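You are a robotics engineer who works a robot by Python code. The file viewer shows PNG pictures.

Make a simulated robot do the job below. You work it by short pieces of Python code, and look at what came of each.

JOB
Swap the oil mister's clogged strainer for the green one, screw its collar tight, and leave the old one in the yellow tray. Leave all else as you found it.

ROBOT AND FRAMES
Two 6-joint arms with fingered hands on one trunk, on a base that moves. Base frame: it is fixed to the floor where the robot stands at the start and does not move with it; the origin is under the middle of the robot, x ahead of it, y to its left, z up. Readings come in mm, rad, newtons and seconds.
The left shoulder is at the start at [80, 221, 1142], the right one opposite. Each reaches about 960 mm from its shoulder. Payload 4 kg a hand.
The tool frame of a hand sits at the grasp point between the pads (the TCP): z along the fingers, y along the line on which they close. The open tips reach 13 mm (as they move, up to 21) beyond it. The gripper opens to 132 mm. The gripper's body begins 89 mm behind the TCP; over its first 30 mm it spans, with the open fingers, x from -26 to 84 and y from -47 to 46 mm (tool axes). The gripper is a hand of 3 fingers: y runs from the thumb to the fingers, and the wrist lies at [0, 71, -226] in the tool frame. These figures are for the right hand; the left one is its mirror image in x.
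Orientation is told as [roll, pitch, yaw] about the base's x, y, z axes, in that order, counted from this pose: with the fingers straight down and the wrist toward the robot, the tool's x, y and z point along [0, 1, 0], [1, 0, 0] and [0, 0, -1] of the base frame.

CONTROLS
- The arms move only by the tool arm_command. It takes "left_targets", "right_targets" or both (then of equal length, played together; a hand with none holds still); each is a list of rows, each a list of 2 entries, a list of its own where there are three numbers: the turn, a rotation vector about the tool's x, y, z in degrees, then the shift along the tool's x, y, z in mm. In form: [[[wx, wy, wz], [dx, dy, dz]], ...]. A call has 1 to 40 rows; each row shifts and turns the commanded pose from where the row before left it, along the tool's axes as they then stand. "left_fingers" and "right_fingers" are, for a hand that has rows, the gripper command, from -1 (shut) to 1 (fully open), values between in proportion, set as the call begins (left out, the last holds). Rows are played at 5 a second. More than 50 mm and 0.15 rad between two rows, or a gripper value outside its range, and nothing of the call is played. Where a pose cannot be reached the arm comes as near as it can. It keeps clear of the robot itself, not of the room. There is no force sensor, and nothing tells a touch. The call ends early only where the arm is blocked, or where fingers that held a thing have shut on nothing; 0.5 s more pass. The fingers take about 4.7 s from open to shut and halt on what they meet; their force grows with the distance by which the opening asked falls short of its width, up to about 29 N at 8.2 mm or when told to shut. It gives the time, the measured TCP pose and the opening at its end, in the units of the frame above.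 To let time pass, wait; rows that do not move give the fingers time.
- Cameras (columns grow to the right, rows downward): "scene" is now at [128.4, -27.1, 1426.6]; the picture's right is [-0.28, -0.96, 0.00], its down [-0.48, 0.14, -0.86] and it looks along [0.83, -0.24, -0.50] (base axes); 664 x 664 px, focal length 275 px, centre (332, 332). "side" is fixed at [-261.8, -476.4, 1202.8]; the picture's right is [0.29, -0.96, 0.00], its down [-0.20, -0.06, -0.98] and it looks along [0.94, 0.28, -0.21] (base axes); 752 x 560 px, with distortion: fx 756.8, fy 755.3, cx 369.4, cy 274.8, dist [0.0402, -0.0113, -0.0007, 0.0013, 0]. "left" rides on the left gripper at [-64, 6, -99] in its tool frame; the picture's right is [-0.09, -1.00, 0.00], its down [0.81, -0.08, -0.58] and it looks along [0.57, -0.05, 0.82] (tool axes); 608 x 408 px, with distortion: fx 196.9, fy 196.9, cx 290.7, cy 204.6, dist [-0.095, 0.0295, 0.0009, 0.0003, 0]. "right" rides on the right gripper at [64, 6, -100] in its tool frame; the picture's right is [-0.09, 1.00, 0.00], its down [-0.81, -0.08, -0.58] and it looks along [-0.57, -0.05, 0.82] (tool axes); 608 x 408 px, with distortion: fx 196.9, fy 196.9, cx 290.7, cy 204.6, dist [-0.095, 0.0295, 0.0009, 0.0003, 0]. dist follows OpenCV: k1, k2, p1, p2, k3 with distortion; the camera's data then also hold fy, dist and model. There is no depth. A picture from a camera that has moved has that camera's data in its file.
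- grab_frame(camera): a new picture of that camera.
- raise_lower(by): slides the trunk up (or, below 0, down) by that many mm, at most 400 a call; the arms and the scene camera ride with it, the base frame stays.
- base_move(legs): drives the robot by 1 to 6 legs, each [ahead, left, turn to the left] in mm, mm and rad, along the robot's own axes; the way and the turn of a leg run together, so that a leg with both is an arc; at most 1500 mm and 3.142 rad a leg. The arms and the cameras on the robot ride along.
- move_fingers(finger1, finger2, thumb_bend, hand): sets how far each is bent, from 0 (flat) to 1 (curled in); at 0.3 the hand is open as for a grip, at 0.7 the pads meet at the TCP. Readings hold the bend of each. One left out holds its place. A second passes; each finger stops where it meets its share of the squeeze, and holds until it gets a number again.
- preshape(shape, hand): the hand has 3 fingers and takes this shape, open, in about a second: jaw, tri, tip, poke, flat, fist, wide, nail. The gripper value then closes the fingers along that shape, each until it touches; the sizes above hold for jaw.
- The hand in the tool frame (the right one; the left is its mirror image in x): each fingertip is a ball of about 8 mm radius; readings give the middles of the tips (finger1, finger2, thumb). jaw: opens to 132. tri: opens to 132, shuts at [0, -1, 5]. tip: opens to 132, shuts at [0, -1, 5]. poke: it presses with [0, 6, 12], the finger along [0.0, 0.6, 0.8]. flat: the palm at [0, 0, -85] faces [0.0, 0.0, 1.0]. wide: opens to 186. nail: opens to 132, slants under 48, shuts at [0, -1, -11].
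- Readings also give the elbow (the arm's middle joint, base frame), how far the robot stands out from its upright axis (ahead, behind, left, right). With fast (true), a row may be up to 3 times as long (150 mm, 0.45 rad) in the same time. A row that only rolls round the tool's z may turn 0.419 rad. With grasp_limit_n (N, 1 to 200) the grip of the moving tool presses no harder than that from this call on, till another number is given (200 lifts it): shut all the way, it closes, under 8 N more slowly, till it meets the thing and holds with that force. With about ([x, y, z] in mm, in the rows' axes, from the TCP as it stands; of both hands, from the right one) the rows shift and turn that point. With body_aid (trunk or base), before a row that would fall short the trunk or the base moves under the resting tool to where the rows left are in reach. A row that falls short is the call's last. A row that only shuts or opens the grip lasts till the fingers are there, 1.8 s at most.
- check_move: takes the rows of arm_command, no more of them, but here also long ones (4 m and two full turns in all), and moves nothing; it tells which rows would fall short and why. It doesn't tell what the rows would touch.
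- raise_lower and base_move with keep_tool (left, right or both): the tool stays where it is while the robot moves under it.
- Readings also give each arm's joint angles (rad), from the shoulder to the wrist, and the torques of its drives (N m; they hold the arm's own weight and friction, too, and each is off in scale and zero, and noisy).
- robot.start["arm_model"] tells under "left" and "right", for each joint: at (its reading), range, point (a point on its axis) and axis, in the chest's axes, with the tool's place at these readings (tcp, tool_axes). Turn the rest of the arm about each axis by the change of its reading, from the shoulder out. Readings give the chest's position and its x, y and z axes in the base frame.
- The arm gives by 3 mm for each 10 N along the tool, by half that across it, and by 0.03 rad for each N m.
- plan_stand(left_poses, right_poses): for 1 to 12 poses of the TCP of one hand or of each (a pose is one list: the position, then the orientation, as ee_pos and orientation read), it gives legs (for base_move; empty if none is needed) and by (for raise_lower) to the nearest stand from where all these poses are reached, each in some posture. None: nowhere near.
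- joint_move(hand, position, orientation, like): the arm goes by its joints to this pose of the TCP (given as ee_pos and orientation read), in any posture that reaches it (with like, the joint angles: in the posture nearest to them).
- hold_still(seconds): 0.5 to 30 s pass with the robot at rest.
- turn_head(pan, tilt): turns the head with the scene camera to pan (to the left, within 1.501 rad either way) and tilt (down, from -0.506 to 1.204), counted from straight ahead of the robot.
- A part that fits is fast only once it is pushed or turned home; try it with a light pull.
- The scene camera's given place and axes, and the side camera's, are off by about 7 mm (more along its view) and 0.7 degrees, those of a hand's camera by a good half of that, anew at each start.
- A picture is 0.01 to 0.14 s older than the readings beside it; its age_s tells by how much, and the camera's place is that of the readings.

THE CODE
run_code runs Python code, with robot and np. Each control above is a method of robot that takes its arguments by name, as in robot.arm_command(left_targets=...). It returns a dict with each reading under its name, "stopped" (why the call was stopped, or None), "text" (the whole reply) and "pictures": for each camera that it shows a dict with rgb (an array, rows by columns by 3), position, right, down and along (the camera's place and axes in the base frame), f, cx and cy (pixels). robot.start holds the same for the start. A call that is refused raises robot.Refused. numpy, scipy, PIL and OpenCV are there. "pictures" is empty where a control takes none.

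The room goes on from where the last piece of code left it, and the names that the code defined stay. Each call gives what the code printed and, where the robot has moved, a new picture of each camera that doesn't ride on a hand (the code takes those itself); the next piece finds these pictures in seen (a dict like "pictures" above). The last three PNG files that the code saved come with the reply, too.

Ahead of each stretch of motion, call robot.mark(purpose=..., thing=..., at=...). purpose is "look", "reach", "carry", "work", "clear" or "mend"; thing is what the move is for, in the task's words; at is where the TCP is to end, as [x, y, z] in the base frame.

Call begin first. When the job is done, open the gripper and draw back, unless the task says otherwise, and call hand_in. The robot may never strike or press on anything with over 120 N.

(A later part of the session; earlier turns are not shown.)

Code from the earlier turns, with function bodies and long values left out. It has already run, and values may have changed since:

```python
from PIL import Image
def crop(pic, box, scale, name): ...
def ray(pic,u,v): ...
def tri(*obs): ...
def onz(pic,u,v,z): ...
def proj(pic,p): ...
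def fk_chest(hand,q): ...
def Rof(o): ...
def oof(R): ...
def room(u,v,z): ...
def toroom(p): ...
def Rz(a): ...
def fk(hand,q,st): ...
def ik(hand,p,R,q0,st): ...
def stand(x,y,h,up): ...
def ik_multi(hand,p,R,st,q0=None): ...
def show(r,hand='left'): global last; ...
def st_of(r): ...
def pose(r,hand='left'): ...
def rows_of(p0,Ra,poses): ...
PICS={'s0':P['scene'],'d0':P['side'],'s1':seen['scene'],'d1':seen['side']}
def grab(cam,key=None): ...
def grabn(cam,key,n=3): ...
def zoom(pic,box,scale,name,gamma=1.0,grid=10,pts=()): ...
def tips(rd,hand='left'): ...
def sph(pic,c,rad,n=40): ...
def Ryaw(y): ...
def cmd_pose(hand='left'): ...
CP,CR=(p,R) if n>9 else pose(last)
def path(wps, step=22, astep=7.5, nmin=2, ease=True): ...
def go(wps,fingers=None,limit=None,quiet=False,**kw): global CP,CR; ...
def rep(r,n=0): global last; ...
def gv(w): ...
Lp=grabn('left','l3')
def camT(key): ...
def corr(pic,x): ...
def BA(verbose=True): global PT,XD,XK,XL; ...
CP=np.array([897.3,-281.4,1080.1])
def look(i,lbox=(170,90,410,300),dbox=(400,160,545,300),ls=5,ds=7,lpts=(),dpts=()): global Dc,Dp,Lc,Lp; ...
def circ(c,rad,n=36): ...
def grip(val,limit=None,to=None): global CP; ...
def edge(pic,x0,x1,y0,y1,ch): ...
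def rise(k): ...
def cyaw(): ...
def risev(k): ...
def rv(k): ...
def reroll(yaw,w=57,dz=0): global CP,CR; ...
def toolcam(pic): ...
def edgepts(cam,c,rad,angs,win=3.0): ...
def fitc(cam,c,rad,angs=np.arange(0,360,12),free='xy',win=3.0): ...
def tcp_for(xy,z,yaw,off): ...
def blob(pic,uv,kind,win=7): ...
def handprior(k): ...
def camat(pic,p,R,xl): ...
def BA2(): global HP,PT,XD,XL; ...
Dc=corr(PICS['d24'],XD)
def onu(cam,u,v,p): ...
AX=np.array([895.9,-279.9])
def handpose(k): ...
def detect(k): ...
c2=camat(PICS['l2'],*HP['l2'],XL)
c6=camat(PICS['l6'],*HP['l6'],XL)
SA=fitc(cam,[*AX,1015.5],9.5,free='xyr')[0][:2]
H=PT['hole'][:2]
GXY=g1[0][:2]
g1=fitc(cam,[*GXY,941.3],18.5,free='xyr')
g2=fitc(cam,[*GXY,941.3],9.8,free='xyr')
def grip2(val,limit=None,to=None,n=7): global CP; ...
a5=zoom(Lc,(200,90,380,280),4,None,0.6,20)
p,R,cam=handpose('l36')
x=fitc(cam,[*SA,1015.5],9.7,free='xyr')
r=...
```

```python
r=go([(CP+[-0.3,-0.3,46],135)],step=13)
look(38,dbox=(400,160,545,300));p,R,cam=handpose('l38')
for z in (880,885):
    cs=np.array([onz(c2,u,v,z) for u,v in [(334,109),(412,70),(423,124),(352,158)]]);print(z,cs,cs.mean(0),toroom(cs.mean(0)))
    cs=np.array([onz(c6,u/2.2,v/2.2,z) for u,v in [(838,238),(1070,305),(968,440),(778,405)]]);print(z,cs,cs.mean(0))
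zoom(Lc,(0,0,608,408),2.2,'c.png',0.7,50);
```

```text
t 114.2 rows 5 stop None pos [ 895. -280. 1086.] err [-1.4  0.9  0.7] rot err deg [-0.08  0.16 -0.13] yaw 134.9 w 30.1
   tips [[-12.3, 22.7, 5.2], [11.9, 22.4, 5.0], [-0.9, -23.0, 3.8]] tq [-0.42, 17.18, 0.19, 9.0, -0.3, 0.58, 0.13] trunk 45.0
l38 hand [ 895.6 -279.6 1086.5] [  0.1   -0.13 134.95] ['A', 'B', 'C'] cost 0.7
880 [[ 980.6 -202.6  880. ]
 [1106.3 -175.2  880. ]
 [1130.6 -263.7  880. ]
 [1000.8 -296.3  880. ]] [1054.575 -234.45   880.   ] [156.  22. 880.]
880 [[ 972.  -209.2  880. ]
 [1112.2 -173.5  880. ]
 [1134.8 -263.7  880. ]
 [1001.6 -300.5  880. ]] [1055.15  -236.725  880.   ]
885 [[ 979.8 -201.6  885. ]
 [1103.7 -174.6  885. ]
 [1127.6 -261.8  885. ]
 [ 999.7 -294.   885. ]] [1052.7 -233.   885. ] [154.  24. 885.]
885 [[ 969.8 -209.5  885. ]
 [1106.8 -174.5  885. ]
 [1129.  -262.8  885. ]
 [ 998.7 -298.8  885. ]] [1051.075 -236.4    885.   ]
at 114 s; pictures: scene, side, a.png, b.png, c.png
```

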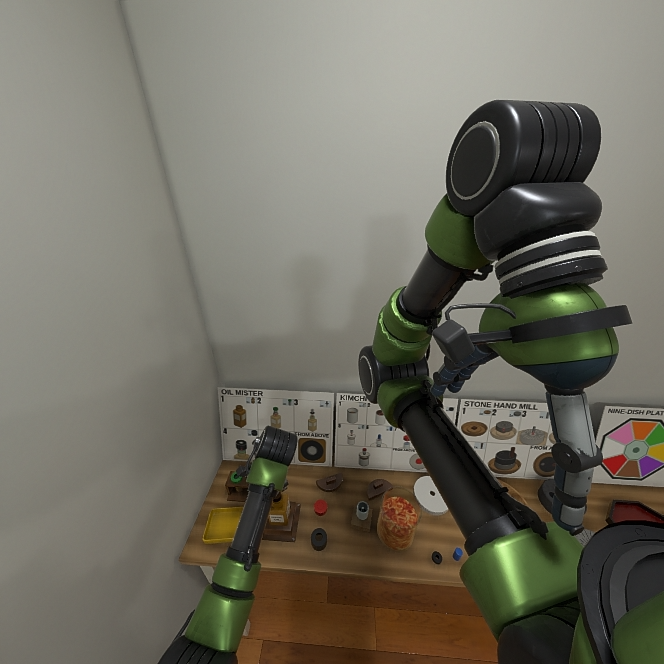

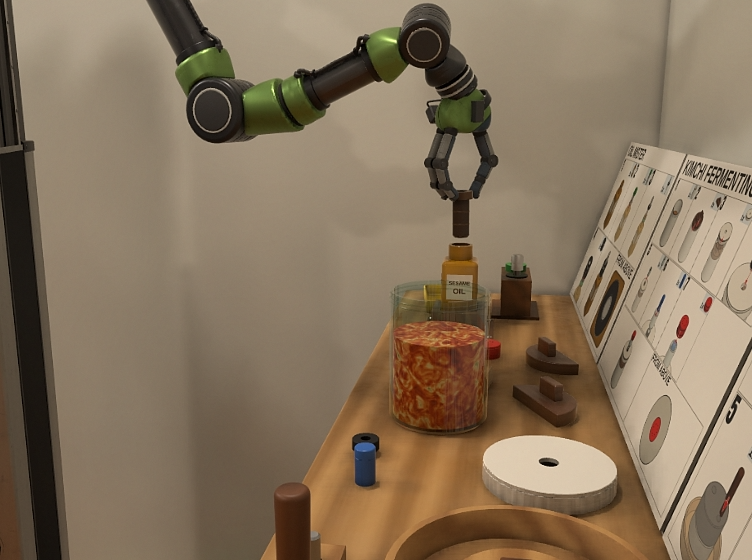

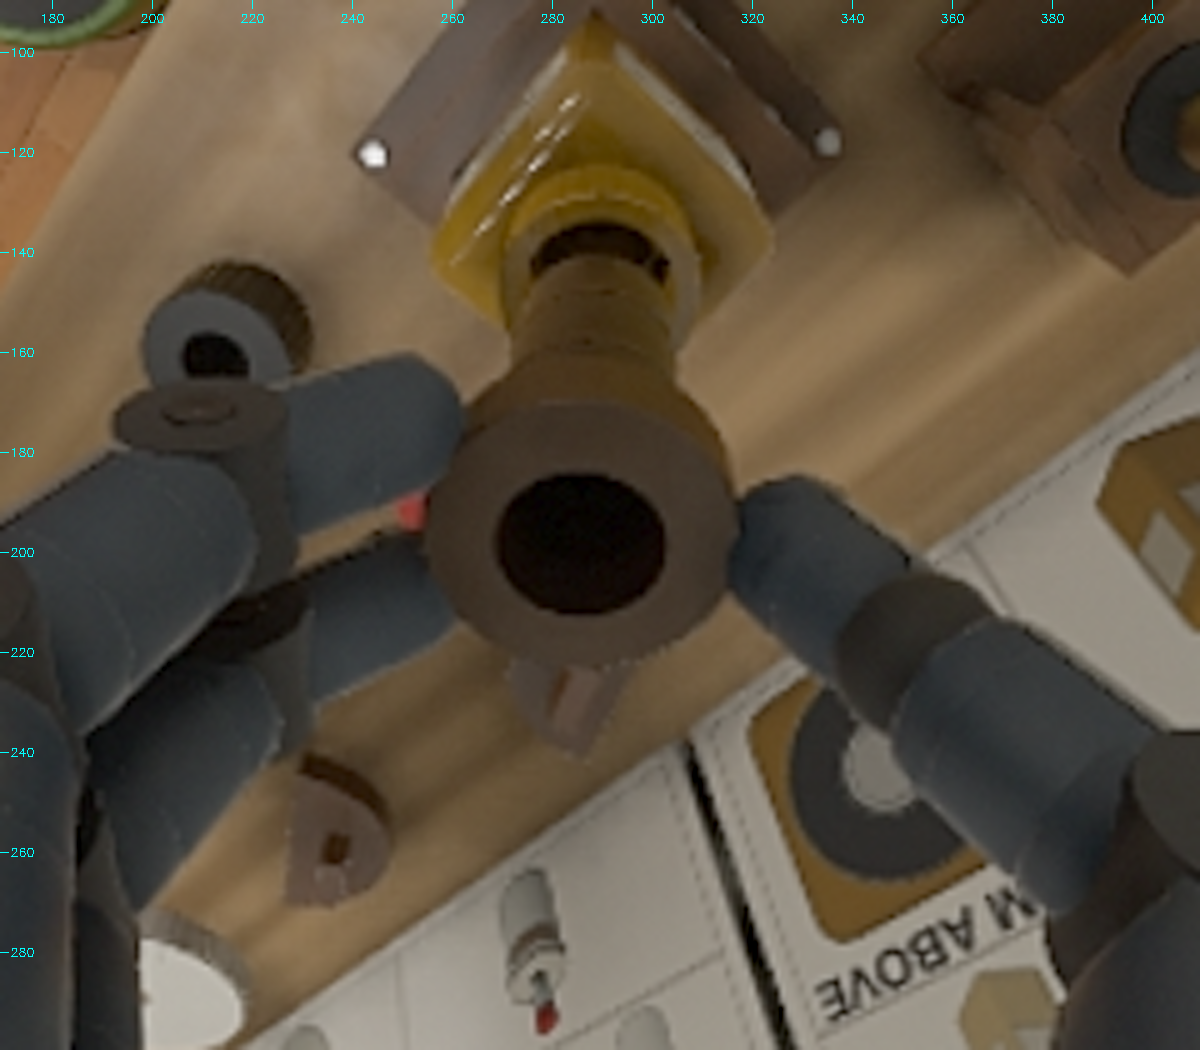

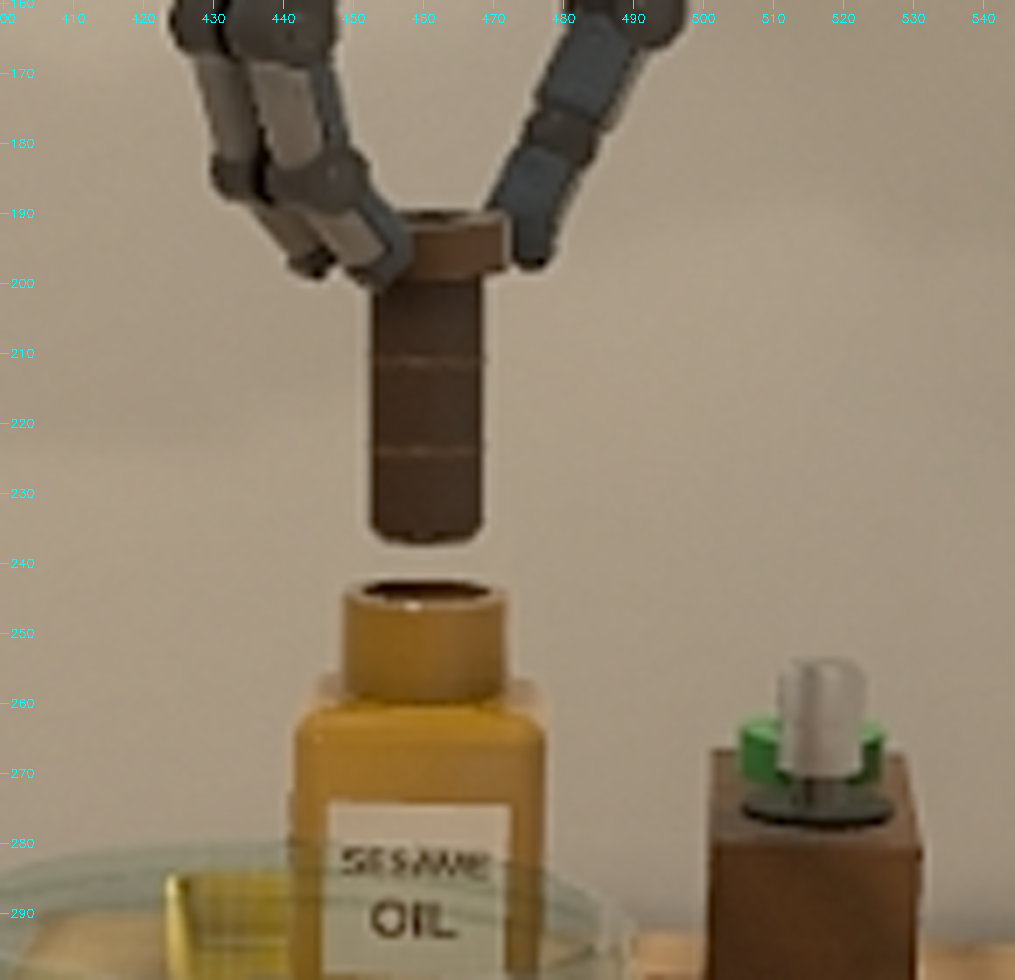

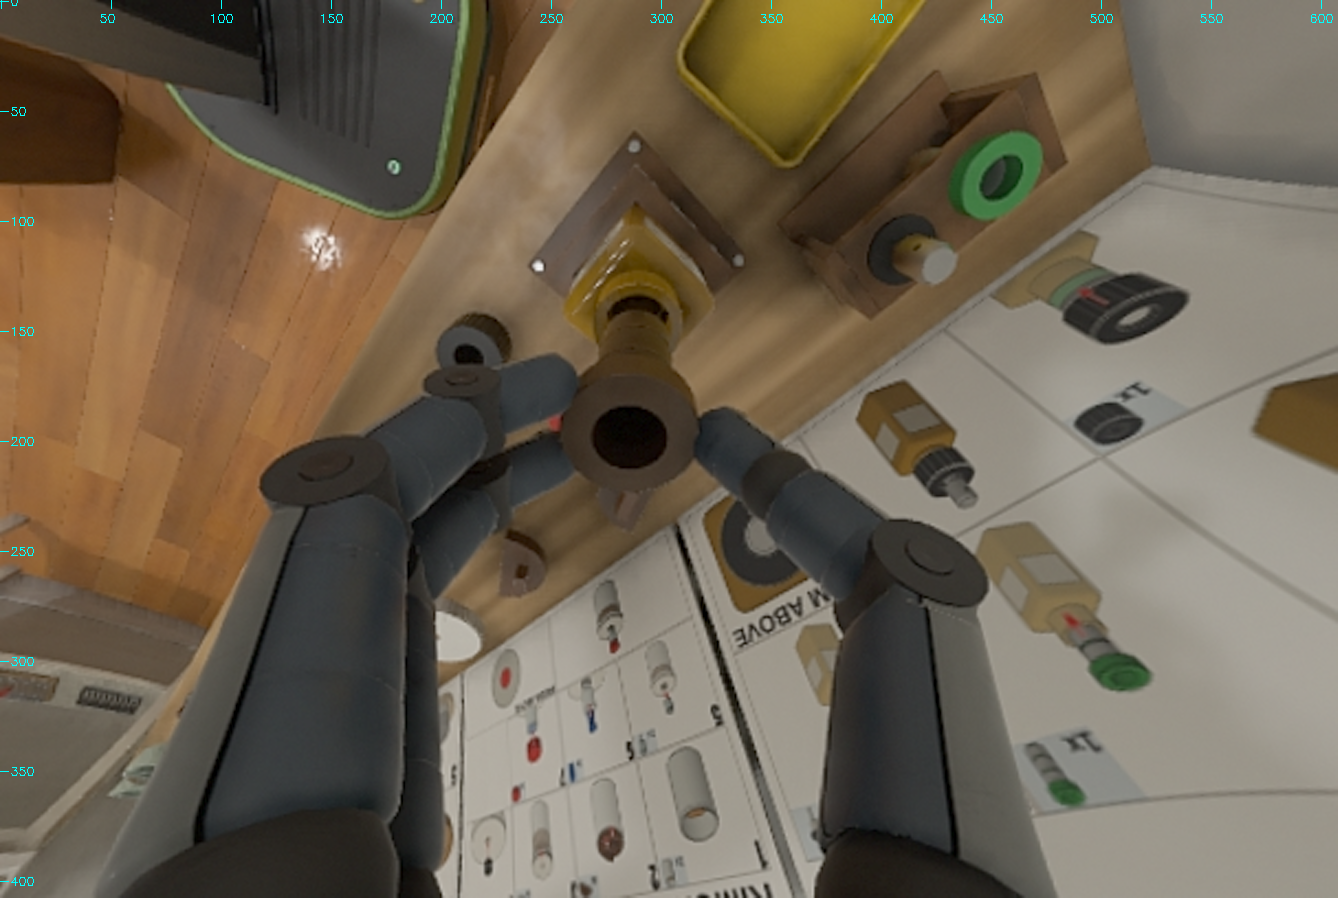

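```python
x=fitc(cam,[*AX,1004.1],14.3,np.arange(-20,115,8),'xyr');print('neck',x,fitc(cam,[*AX,1004.1],18.3,np.r_[np.arange(-80,-10,8),np.arange(100,170,8)],'xy'))
robot.mark(purpose='carry',thing="clogged strainer",at=[1050,-237,935])
r=go([([935,-269,1090],137),([1015,-247,1055],141),([1048,-238,985],143),([1050,-237.5,943],143)],step=22)
look(39,dbox=(380,200,525,340));p,R,cam=handpose('l39');a5=zoom(Lc,(200,60,380,250),4,None,0.6,20)
r=go([([1050,-237.5,935],143)],nmin=4)
look(40,dbox=(380,200,525,340));p,R,cam=handpose('l40')
Image.fromarray(np.hstack([a5,zoom(Lc,(200,60,380,250),4,None,0.6,20)])).save('a.png')
for k in ('l38','l39','l40'): print(k,fitc(toolcam(PICS[k]),[0,1.4,-0.6],9.85,free='xyr'))
```

```text
neck (array([ 895.95379124, -279.87540466, 1004.1       ,   14.52522245]), np.float64(0.04), 17) (array([ 895.7453455 , -280.08825854, 1004.1       ,   18.3       ]), np.float64(0.32), 15)
t 118.0 rows 13 stop None pos [1050.4 -235.9  943.6] err [0.4 1.6 0.6] rot err deg [-0.08 -0.01  0.01] yaw 143.0 w 29.7
   tips [[-11.3, 21.7, 5.2], [11.9, 22.3, 5.1], [0.4, -23.5, 3.6]] tq [-1.15, 15.52, 0.66, 9.79, -0.39, 0.47, 0.15] trunk 45.0
l39 hand [1051.3 -236.7  943.3] [  0.07   0.03 143.05] ['C'] cost 0.5
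t 119.1 rows 4 stop None pos [1050.7 -238.6  937. ] err [ 0.7 -1.1  2. ] rot err deg [-0.17  0.06  0.01] yaw 143.0 w 29.7
   tips [[-11.3, 21.7, 5.2], [11.9, 22.3, 5.1], [0.4, -23.5, 3.6]] tq [-1.44, 14.4, 0.18, 8.08, -0.28, 0.47, 0.29] trunk 45.0
l40 hand [1050.9 -237.4  937.1] [  0.15   0.02 143.05] ['C'] cost 0.4
l38 (array([-0.03451897,  1.47231196, -0.6       ,  9.87510902]), np.float64(0.1), 30)
l39 (array([-0.01459452,  0.87521218, -0.6       ,  9.8006684 ]), np.float64(0.09), 30)
l40 (array([ 0.14681396,  0.841786  , -0.6       ,  9.8584541 ]), np.float64(0.1), 30)
at 119 s; pictures: scene, side, b.png, a.png
```

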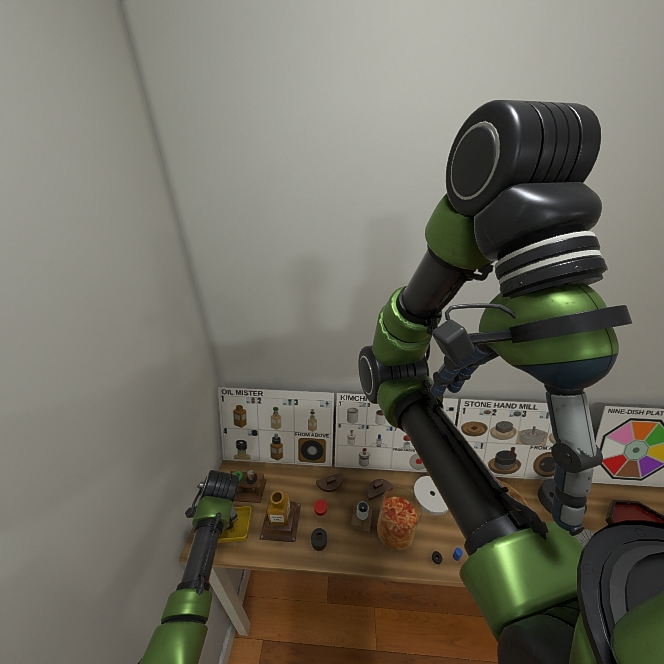

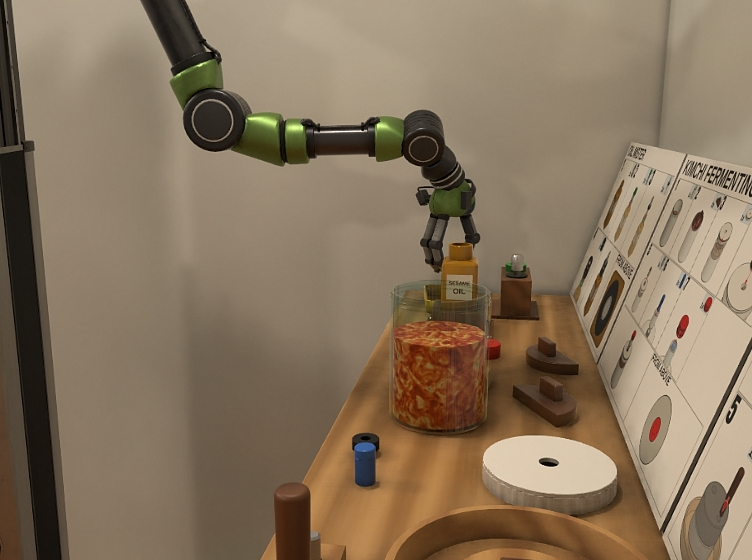

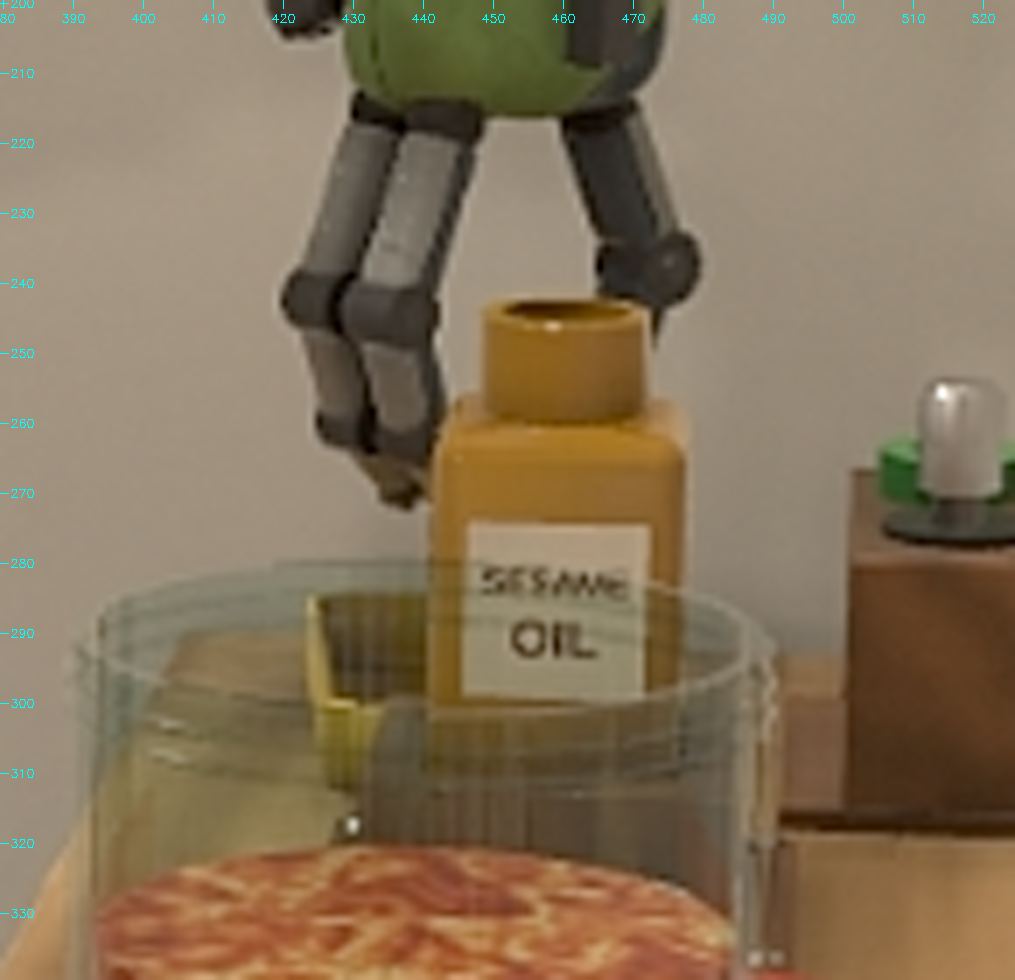

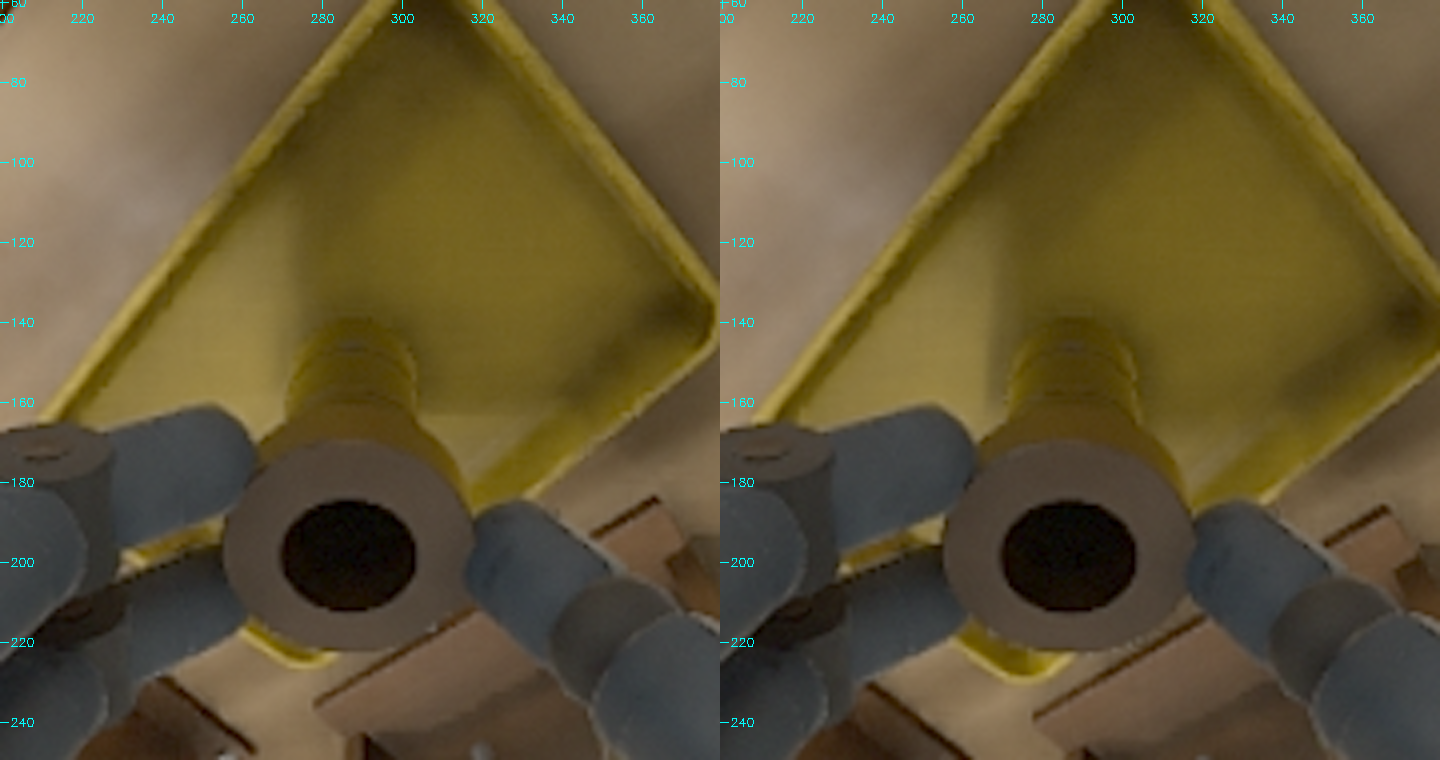

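```python
robot.mark(purpose='clear',thing="clogged strainer",at=[1050,-237,937])
r=grip2(gv(50),to=CP+[0,0,1.6],n=3);grabn('left','l41',2)
a5=zoom(PICS['l41'],(200,60,380,250),4,'c.png',0.6,20)
x=fitc(toolcam(PICS['l41']),[0,1,-0.6],9.85,free='xyr');print(x)
assert x[1]<0.3 and x[2]>25
GXY=np.array([1070.9,-349.8])
robot.mark(purpose='reach',thing="green strainer",at=[1071,-350,942])
r=go([([1050,-238,962],143),([1057,-275,984],138),([1069,-335,982],129),tcp_for(GXY+[-0.8,-0.5],958,127,(0,0.8))],step=18)
look(42,dbox=(440,200,585,330));p,R,cam=handpose('l42');x=fitc(cam,[*GXY,941.3],9.9,free='xyr');print(x,'in tool',R.T@(x[0][:3]-p),fitc(cam,[*GXY,941.3],18.5,free='xyr'))
```

```text
t 120.3 rows 4 stop None pos [1050.2 -235.6  937.1] err [0.2 1.9 0.5] rot err deg [-0.08 -0.01  0.01] yaw 143.0 w 49.2
   tips [[-12.0, 31.6, 4.9], [11.7, 33.4, 6.1], [0.1, -33.8, 3.2]] tq [-0.29, 15.55, 0.65, 10.23, -0.34, 0.48, 0.11] trunk 45.0
(array([-0.25341161, -0.09270197, -0.6       ,  9.86243741]), np.float64(0.12), 30)
t 122.8 rows 10 stop None pos [1069.  -352.4  956.9] err [-1.6 -1.5 -1.1] rot err deg [ 0.06  0.11 -0.15] yaw 126.9 w 49.6
   tips [[-12.1, 33.4, 4.8], [11.7, 33.4, 6.1], [0.1, -33.8, 3.2]] tq [-0.7, 21.95, 0.65, 9.16, -0.05, 0.66, 0.04] trunk 45.0
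l42 hand [1069.4 -352.2  956.6] [  0.04  -0.03 126.79] ['B'] cost 0.6
(array([1070.08217385, -349.69823617,  941.3       ,    9.91366212]), np.float64(0.15), 30) in tool [-2.04546718  1.61458467 15.30714165] (array([1070.22242241, -349.63532318,  941.3       ,   18.74291843]), np.float64(0.15), 29)
at 123 s; pictures: scene, side, c.png, a.png, b.png
```

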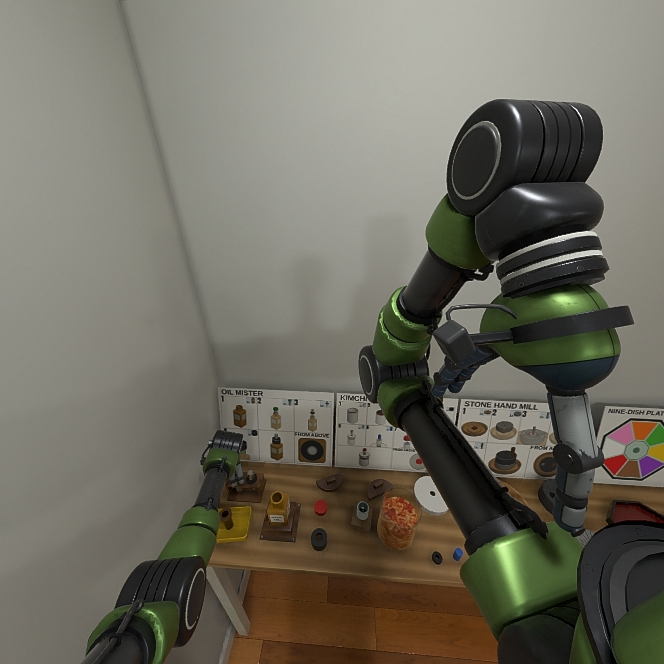

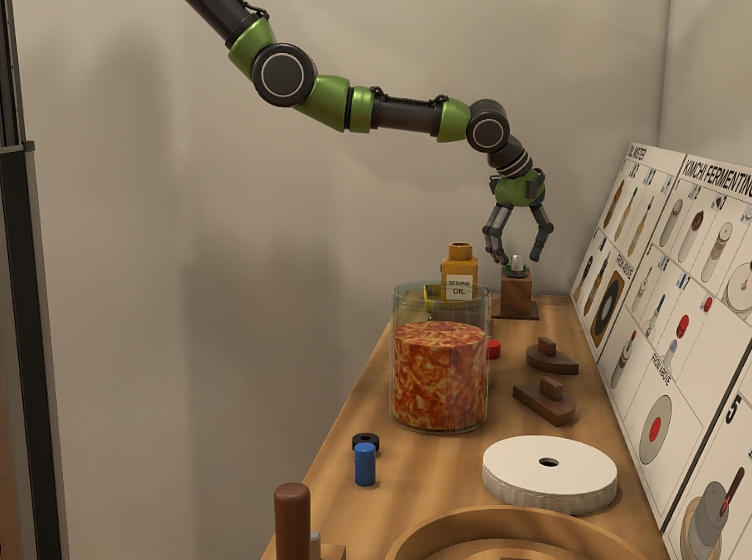

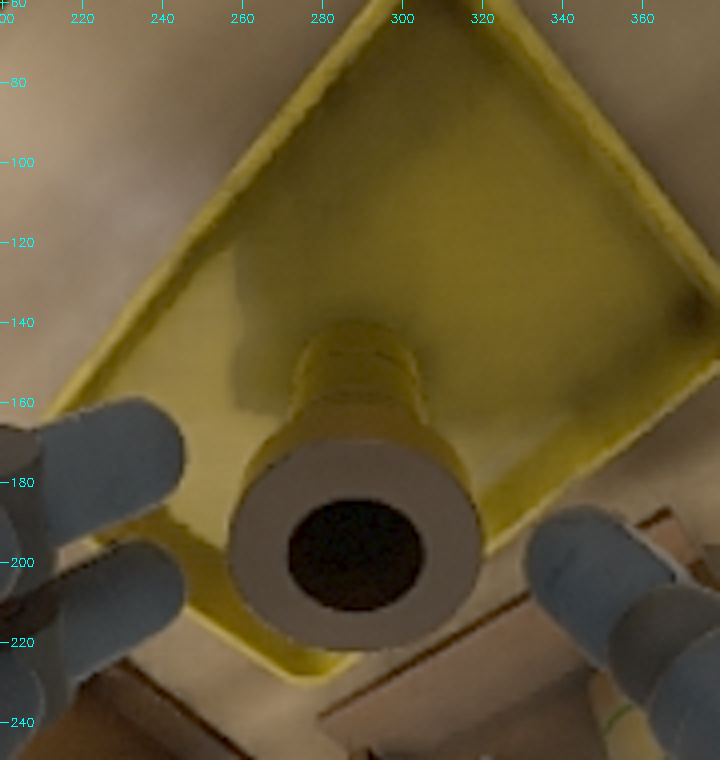

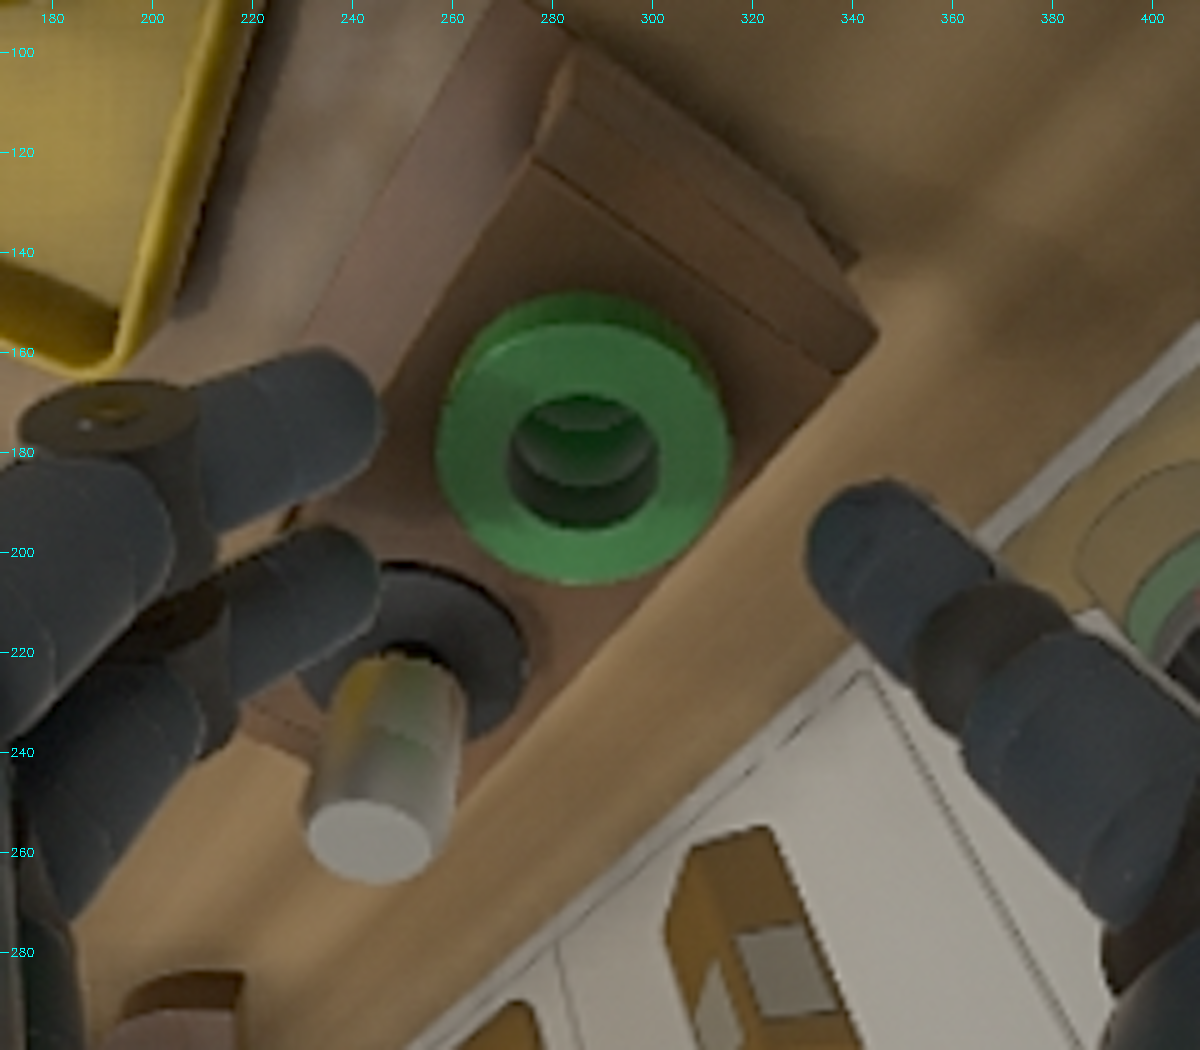

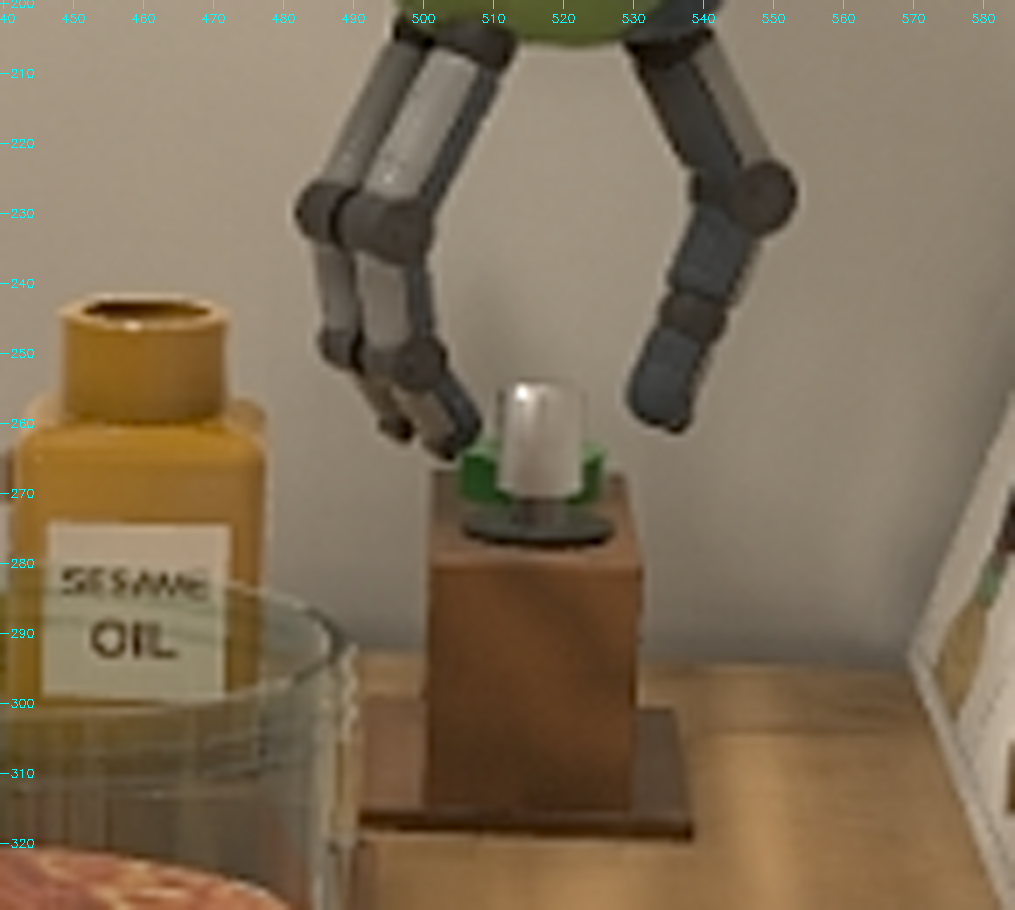

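```python
t=CP+CR@np.array([-1.2,0.3,0]);t[2]=942.7
r=go([(t,127)],fingers=gv(43),nmin=4)
look(43,dbox=(460,210,570,310),ds=9);p,R,cam=handpose('l43');x=fitc(cam,[*GXY,941.3],9.9,free='xyr');print(x,'in tool',R.T@(x[0][:3]-p))
for k in ('l35','l43'): print(k,fitc(toolcam(PICS[k]),[0,0.5,0],18.5,np.arange(-110,111,8),free='xyz'),fitc(toolcam(PICS[k]),[0,0.5,0],9.85,free='xyz'))
```

```text
t 124.0 rows 4 stop None pos [1070.5 -349.5  942. ] err [-0.9  0.5 -0.7] rot err deg [ 0.06  0.11 -0.15] yaw 126.9 w 43.3
   tips [[-12.0, 29.3, 4.7], [11.9, 29.8, 5.3], [0.8, -29.5, 2.7]] tq [-0.36, 21.89, 0.7, 9.1, -0.22, 0.66, 0.19] trunk 45.0
l43 hand [1071.  -349.5  942.3] [  0.03  -0.09 126.91] ['B'] cost 0.0
(array([1070.19612865, -349.3059437 ,  941.3       ,    9.88929488]), np.float64(0.11), 30) in tool [0.54084443 0.63322902 1.01020317]
l35 (array([ 1.1923589 ,  0.1029381 ,  0.26502837, 18.5       ]), np.float64(0.18), 28) (array([ 1.42117067,  0.04012242, -0.08012647,  9.85      ]), np.float64(0.11), 30)
l43 (array([ 0.8014787 ,  0.6508349 ,  1.54100994, 18.5       ]), np.float64(0.15), 27) (array([0.35817118, 0.63419815, 0.74284609, 9.85      ]), np.float64(0.14), 30)
at 124 s; pictures: scene, side, a.png, b.png
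```

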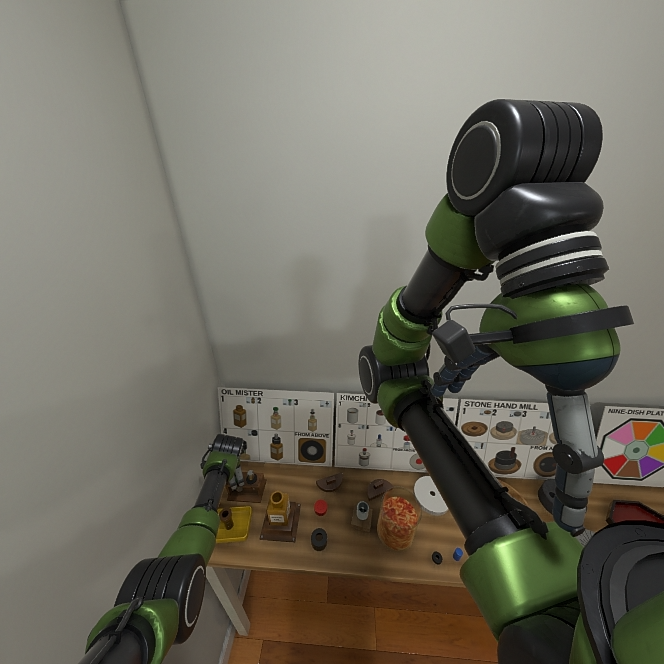

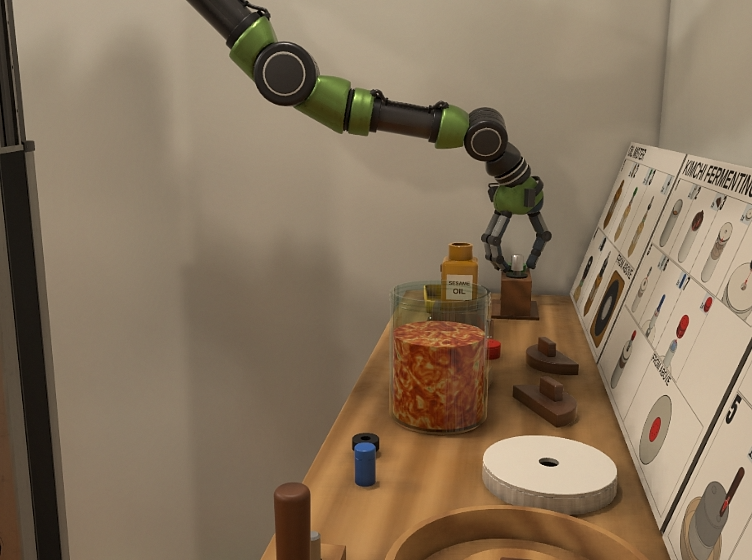

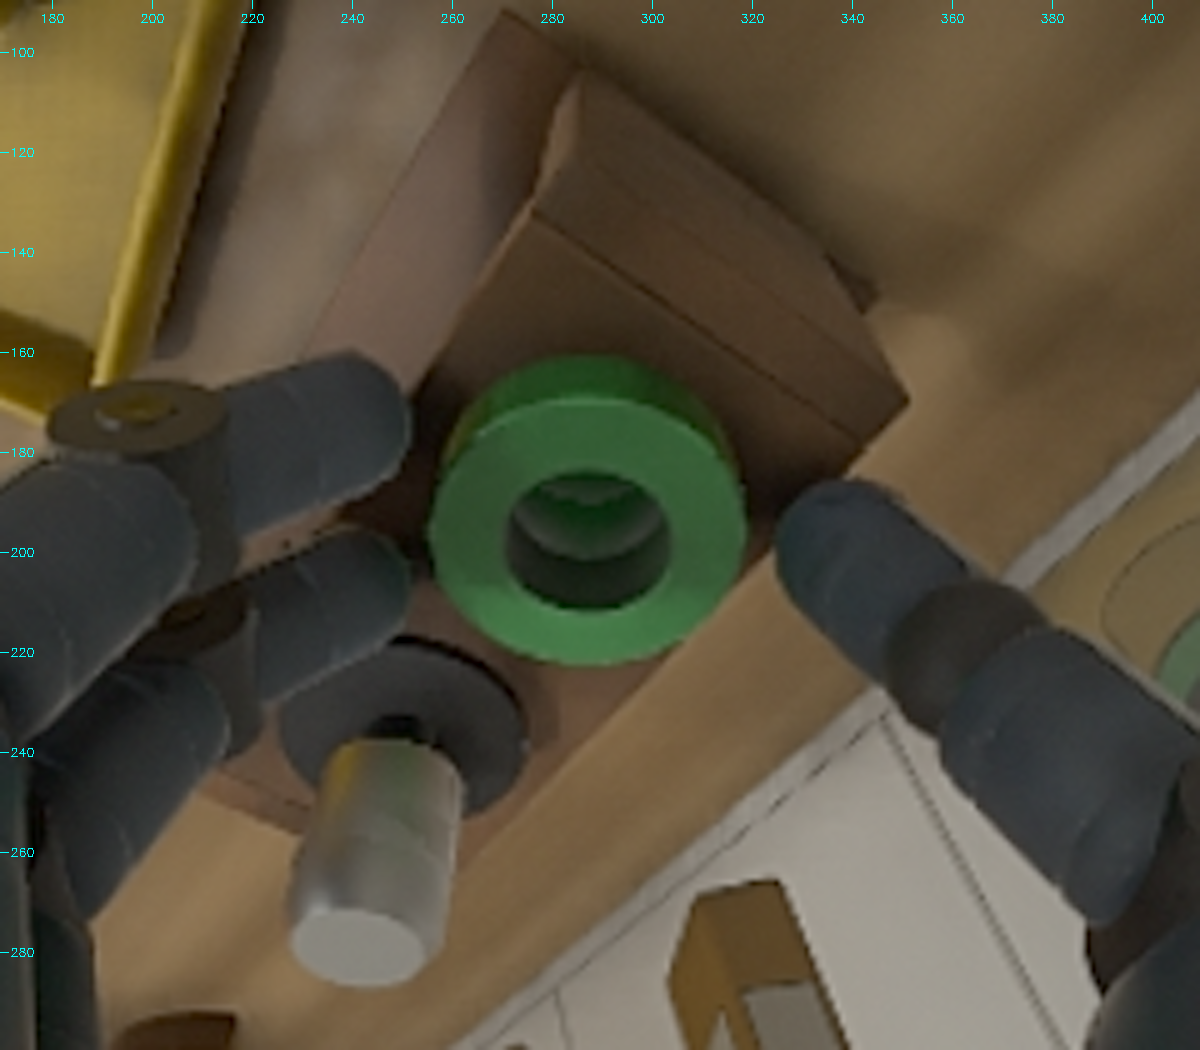

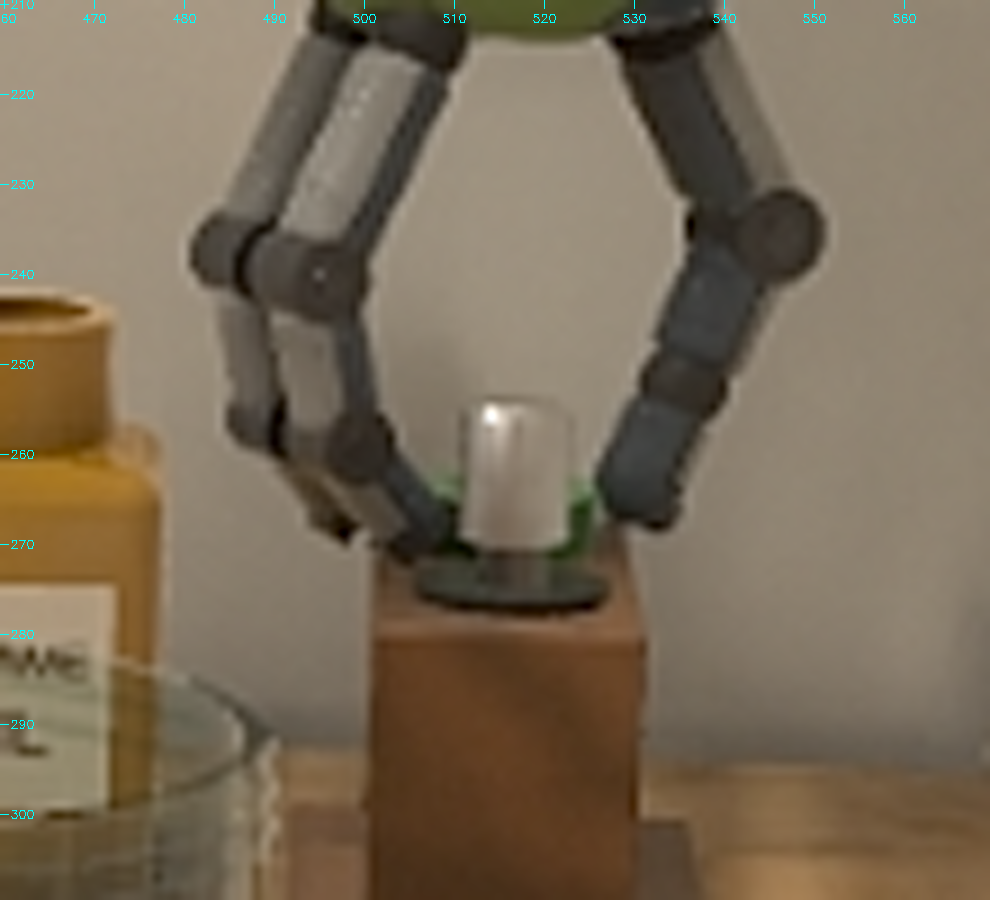

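```python
r=grip2(-1,limit=9,to=CP+CR@np.array([0.4,0,0.6]),n=3)
look(44,dbox=(460,210,570,310),ds=9);a5=zoom(Lc,(200,90,380,280),4,None,0.6,20)
x=fitc(toolcam(Lp),[0,0.5,0.6],9.85,free='xyr');print(x)
if 27<r['left_width']<35:
    robot.mark(purpose='carry',thing="green strainer",at=[896,-280,1016])
    r=go([(CP+[0,0,24],127)],step=7)
    look(45,dbox=(460,200,570,325),ds=8)
    Image.fromarray(np.hstack([a5,zoom(Lc,(200,90,380,280),4,None,0.6,20)])).save('a.png')
```

```text
t 125.8 rows 4 stop None pos [1070.3 -349.   942. ] err [-0.7  1.2 -0.1] rot err deg [ 0.06  0.11 -0.15] yaw 126.9 w 30.4
   tips [[-12.1, 22.8, 4.8], [12.2, 23.8, 5.0], [-0.2, -23.5, 4.8]] tq [-0.26, 21.09, 0.45, 9.58, -0.1, 0.6, 0.13] trunk 45.0
(array([0.50596142, 1.71443838, 0.6       , 9.83285936]), np.float64(0.13), 30)
t 127.4 rows 5 stop None pos [1072.6 -348.7  967.4] err [1.6 1.5 1.3] rot err deg [ 0.01  0.08 -0.15] yaw 126.9 w 30.3
   tips [[-12.1, 22.8, 4.8], [12.2, 23.8, 5.0], [-0.2, -23.5, 4.8]] tq [-0.76, 21.07, 0.25, 9.98, -0.18, 0.52, 0.04] trunk 45.0
at 127 s; pictures: scene, side, b.png, a.png
```

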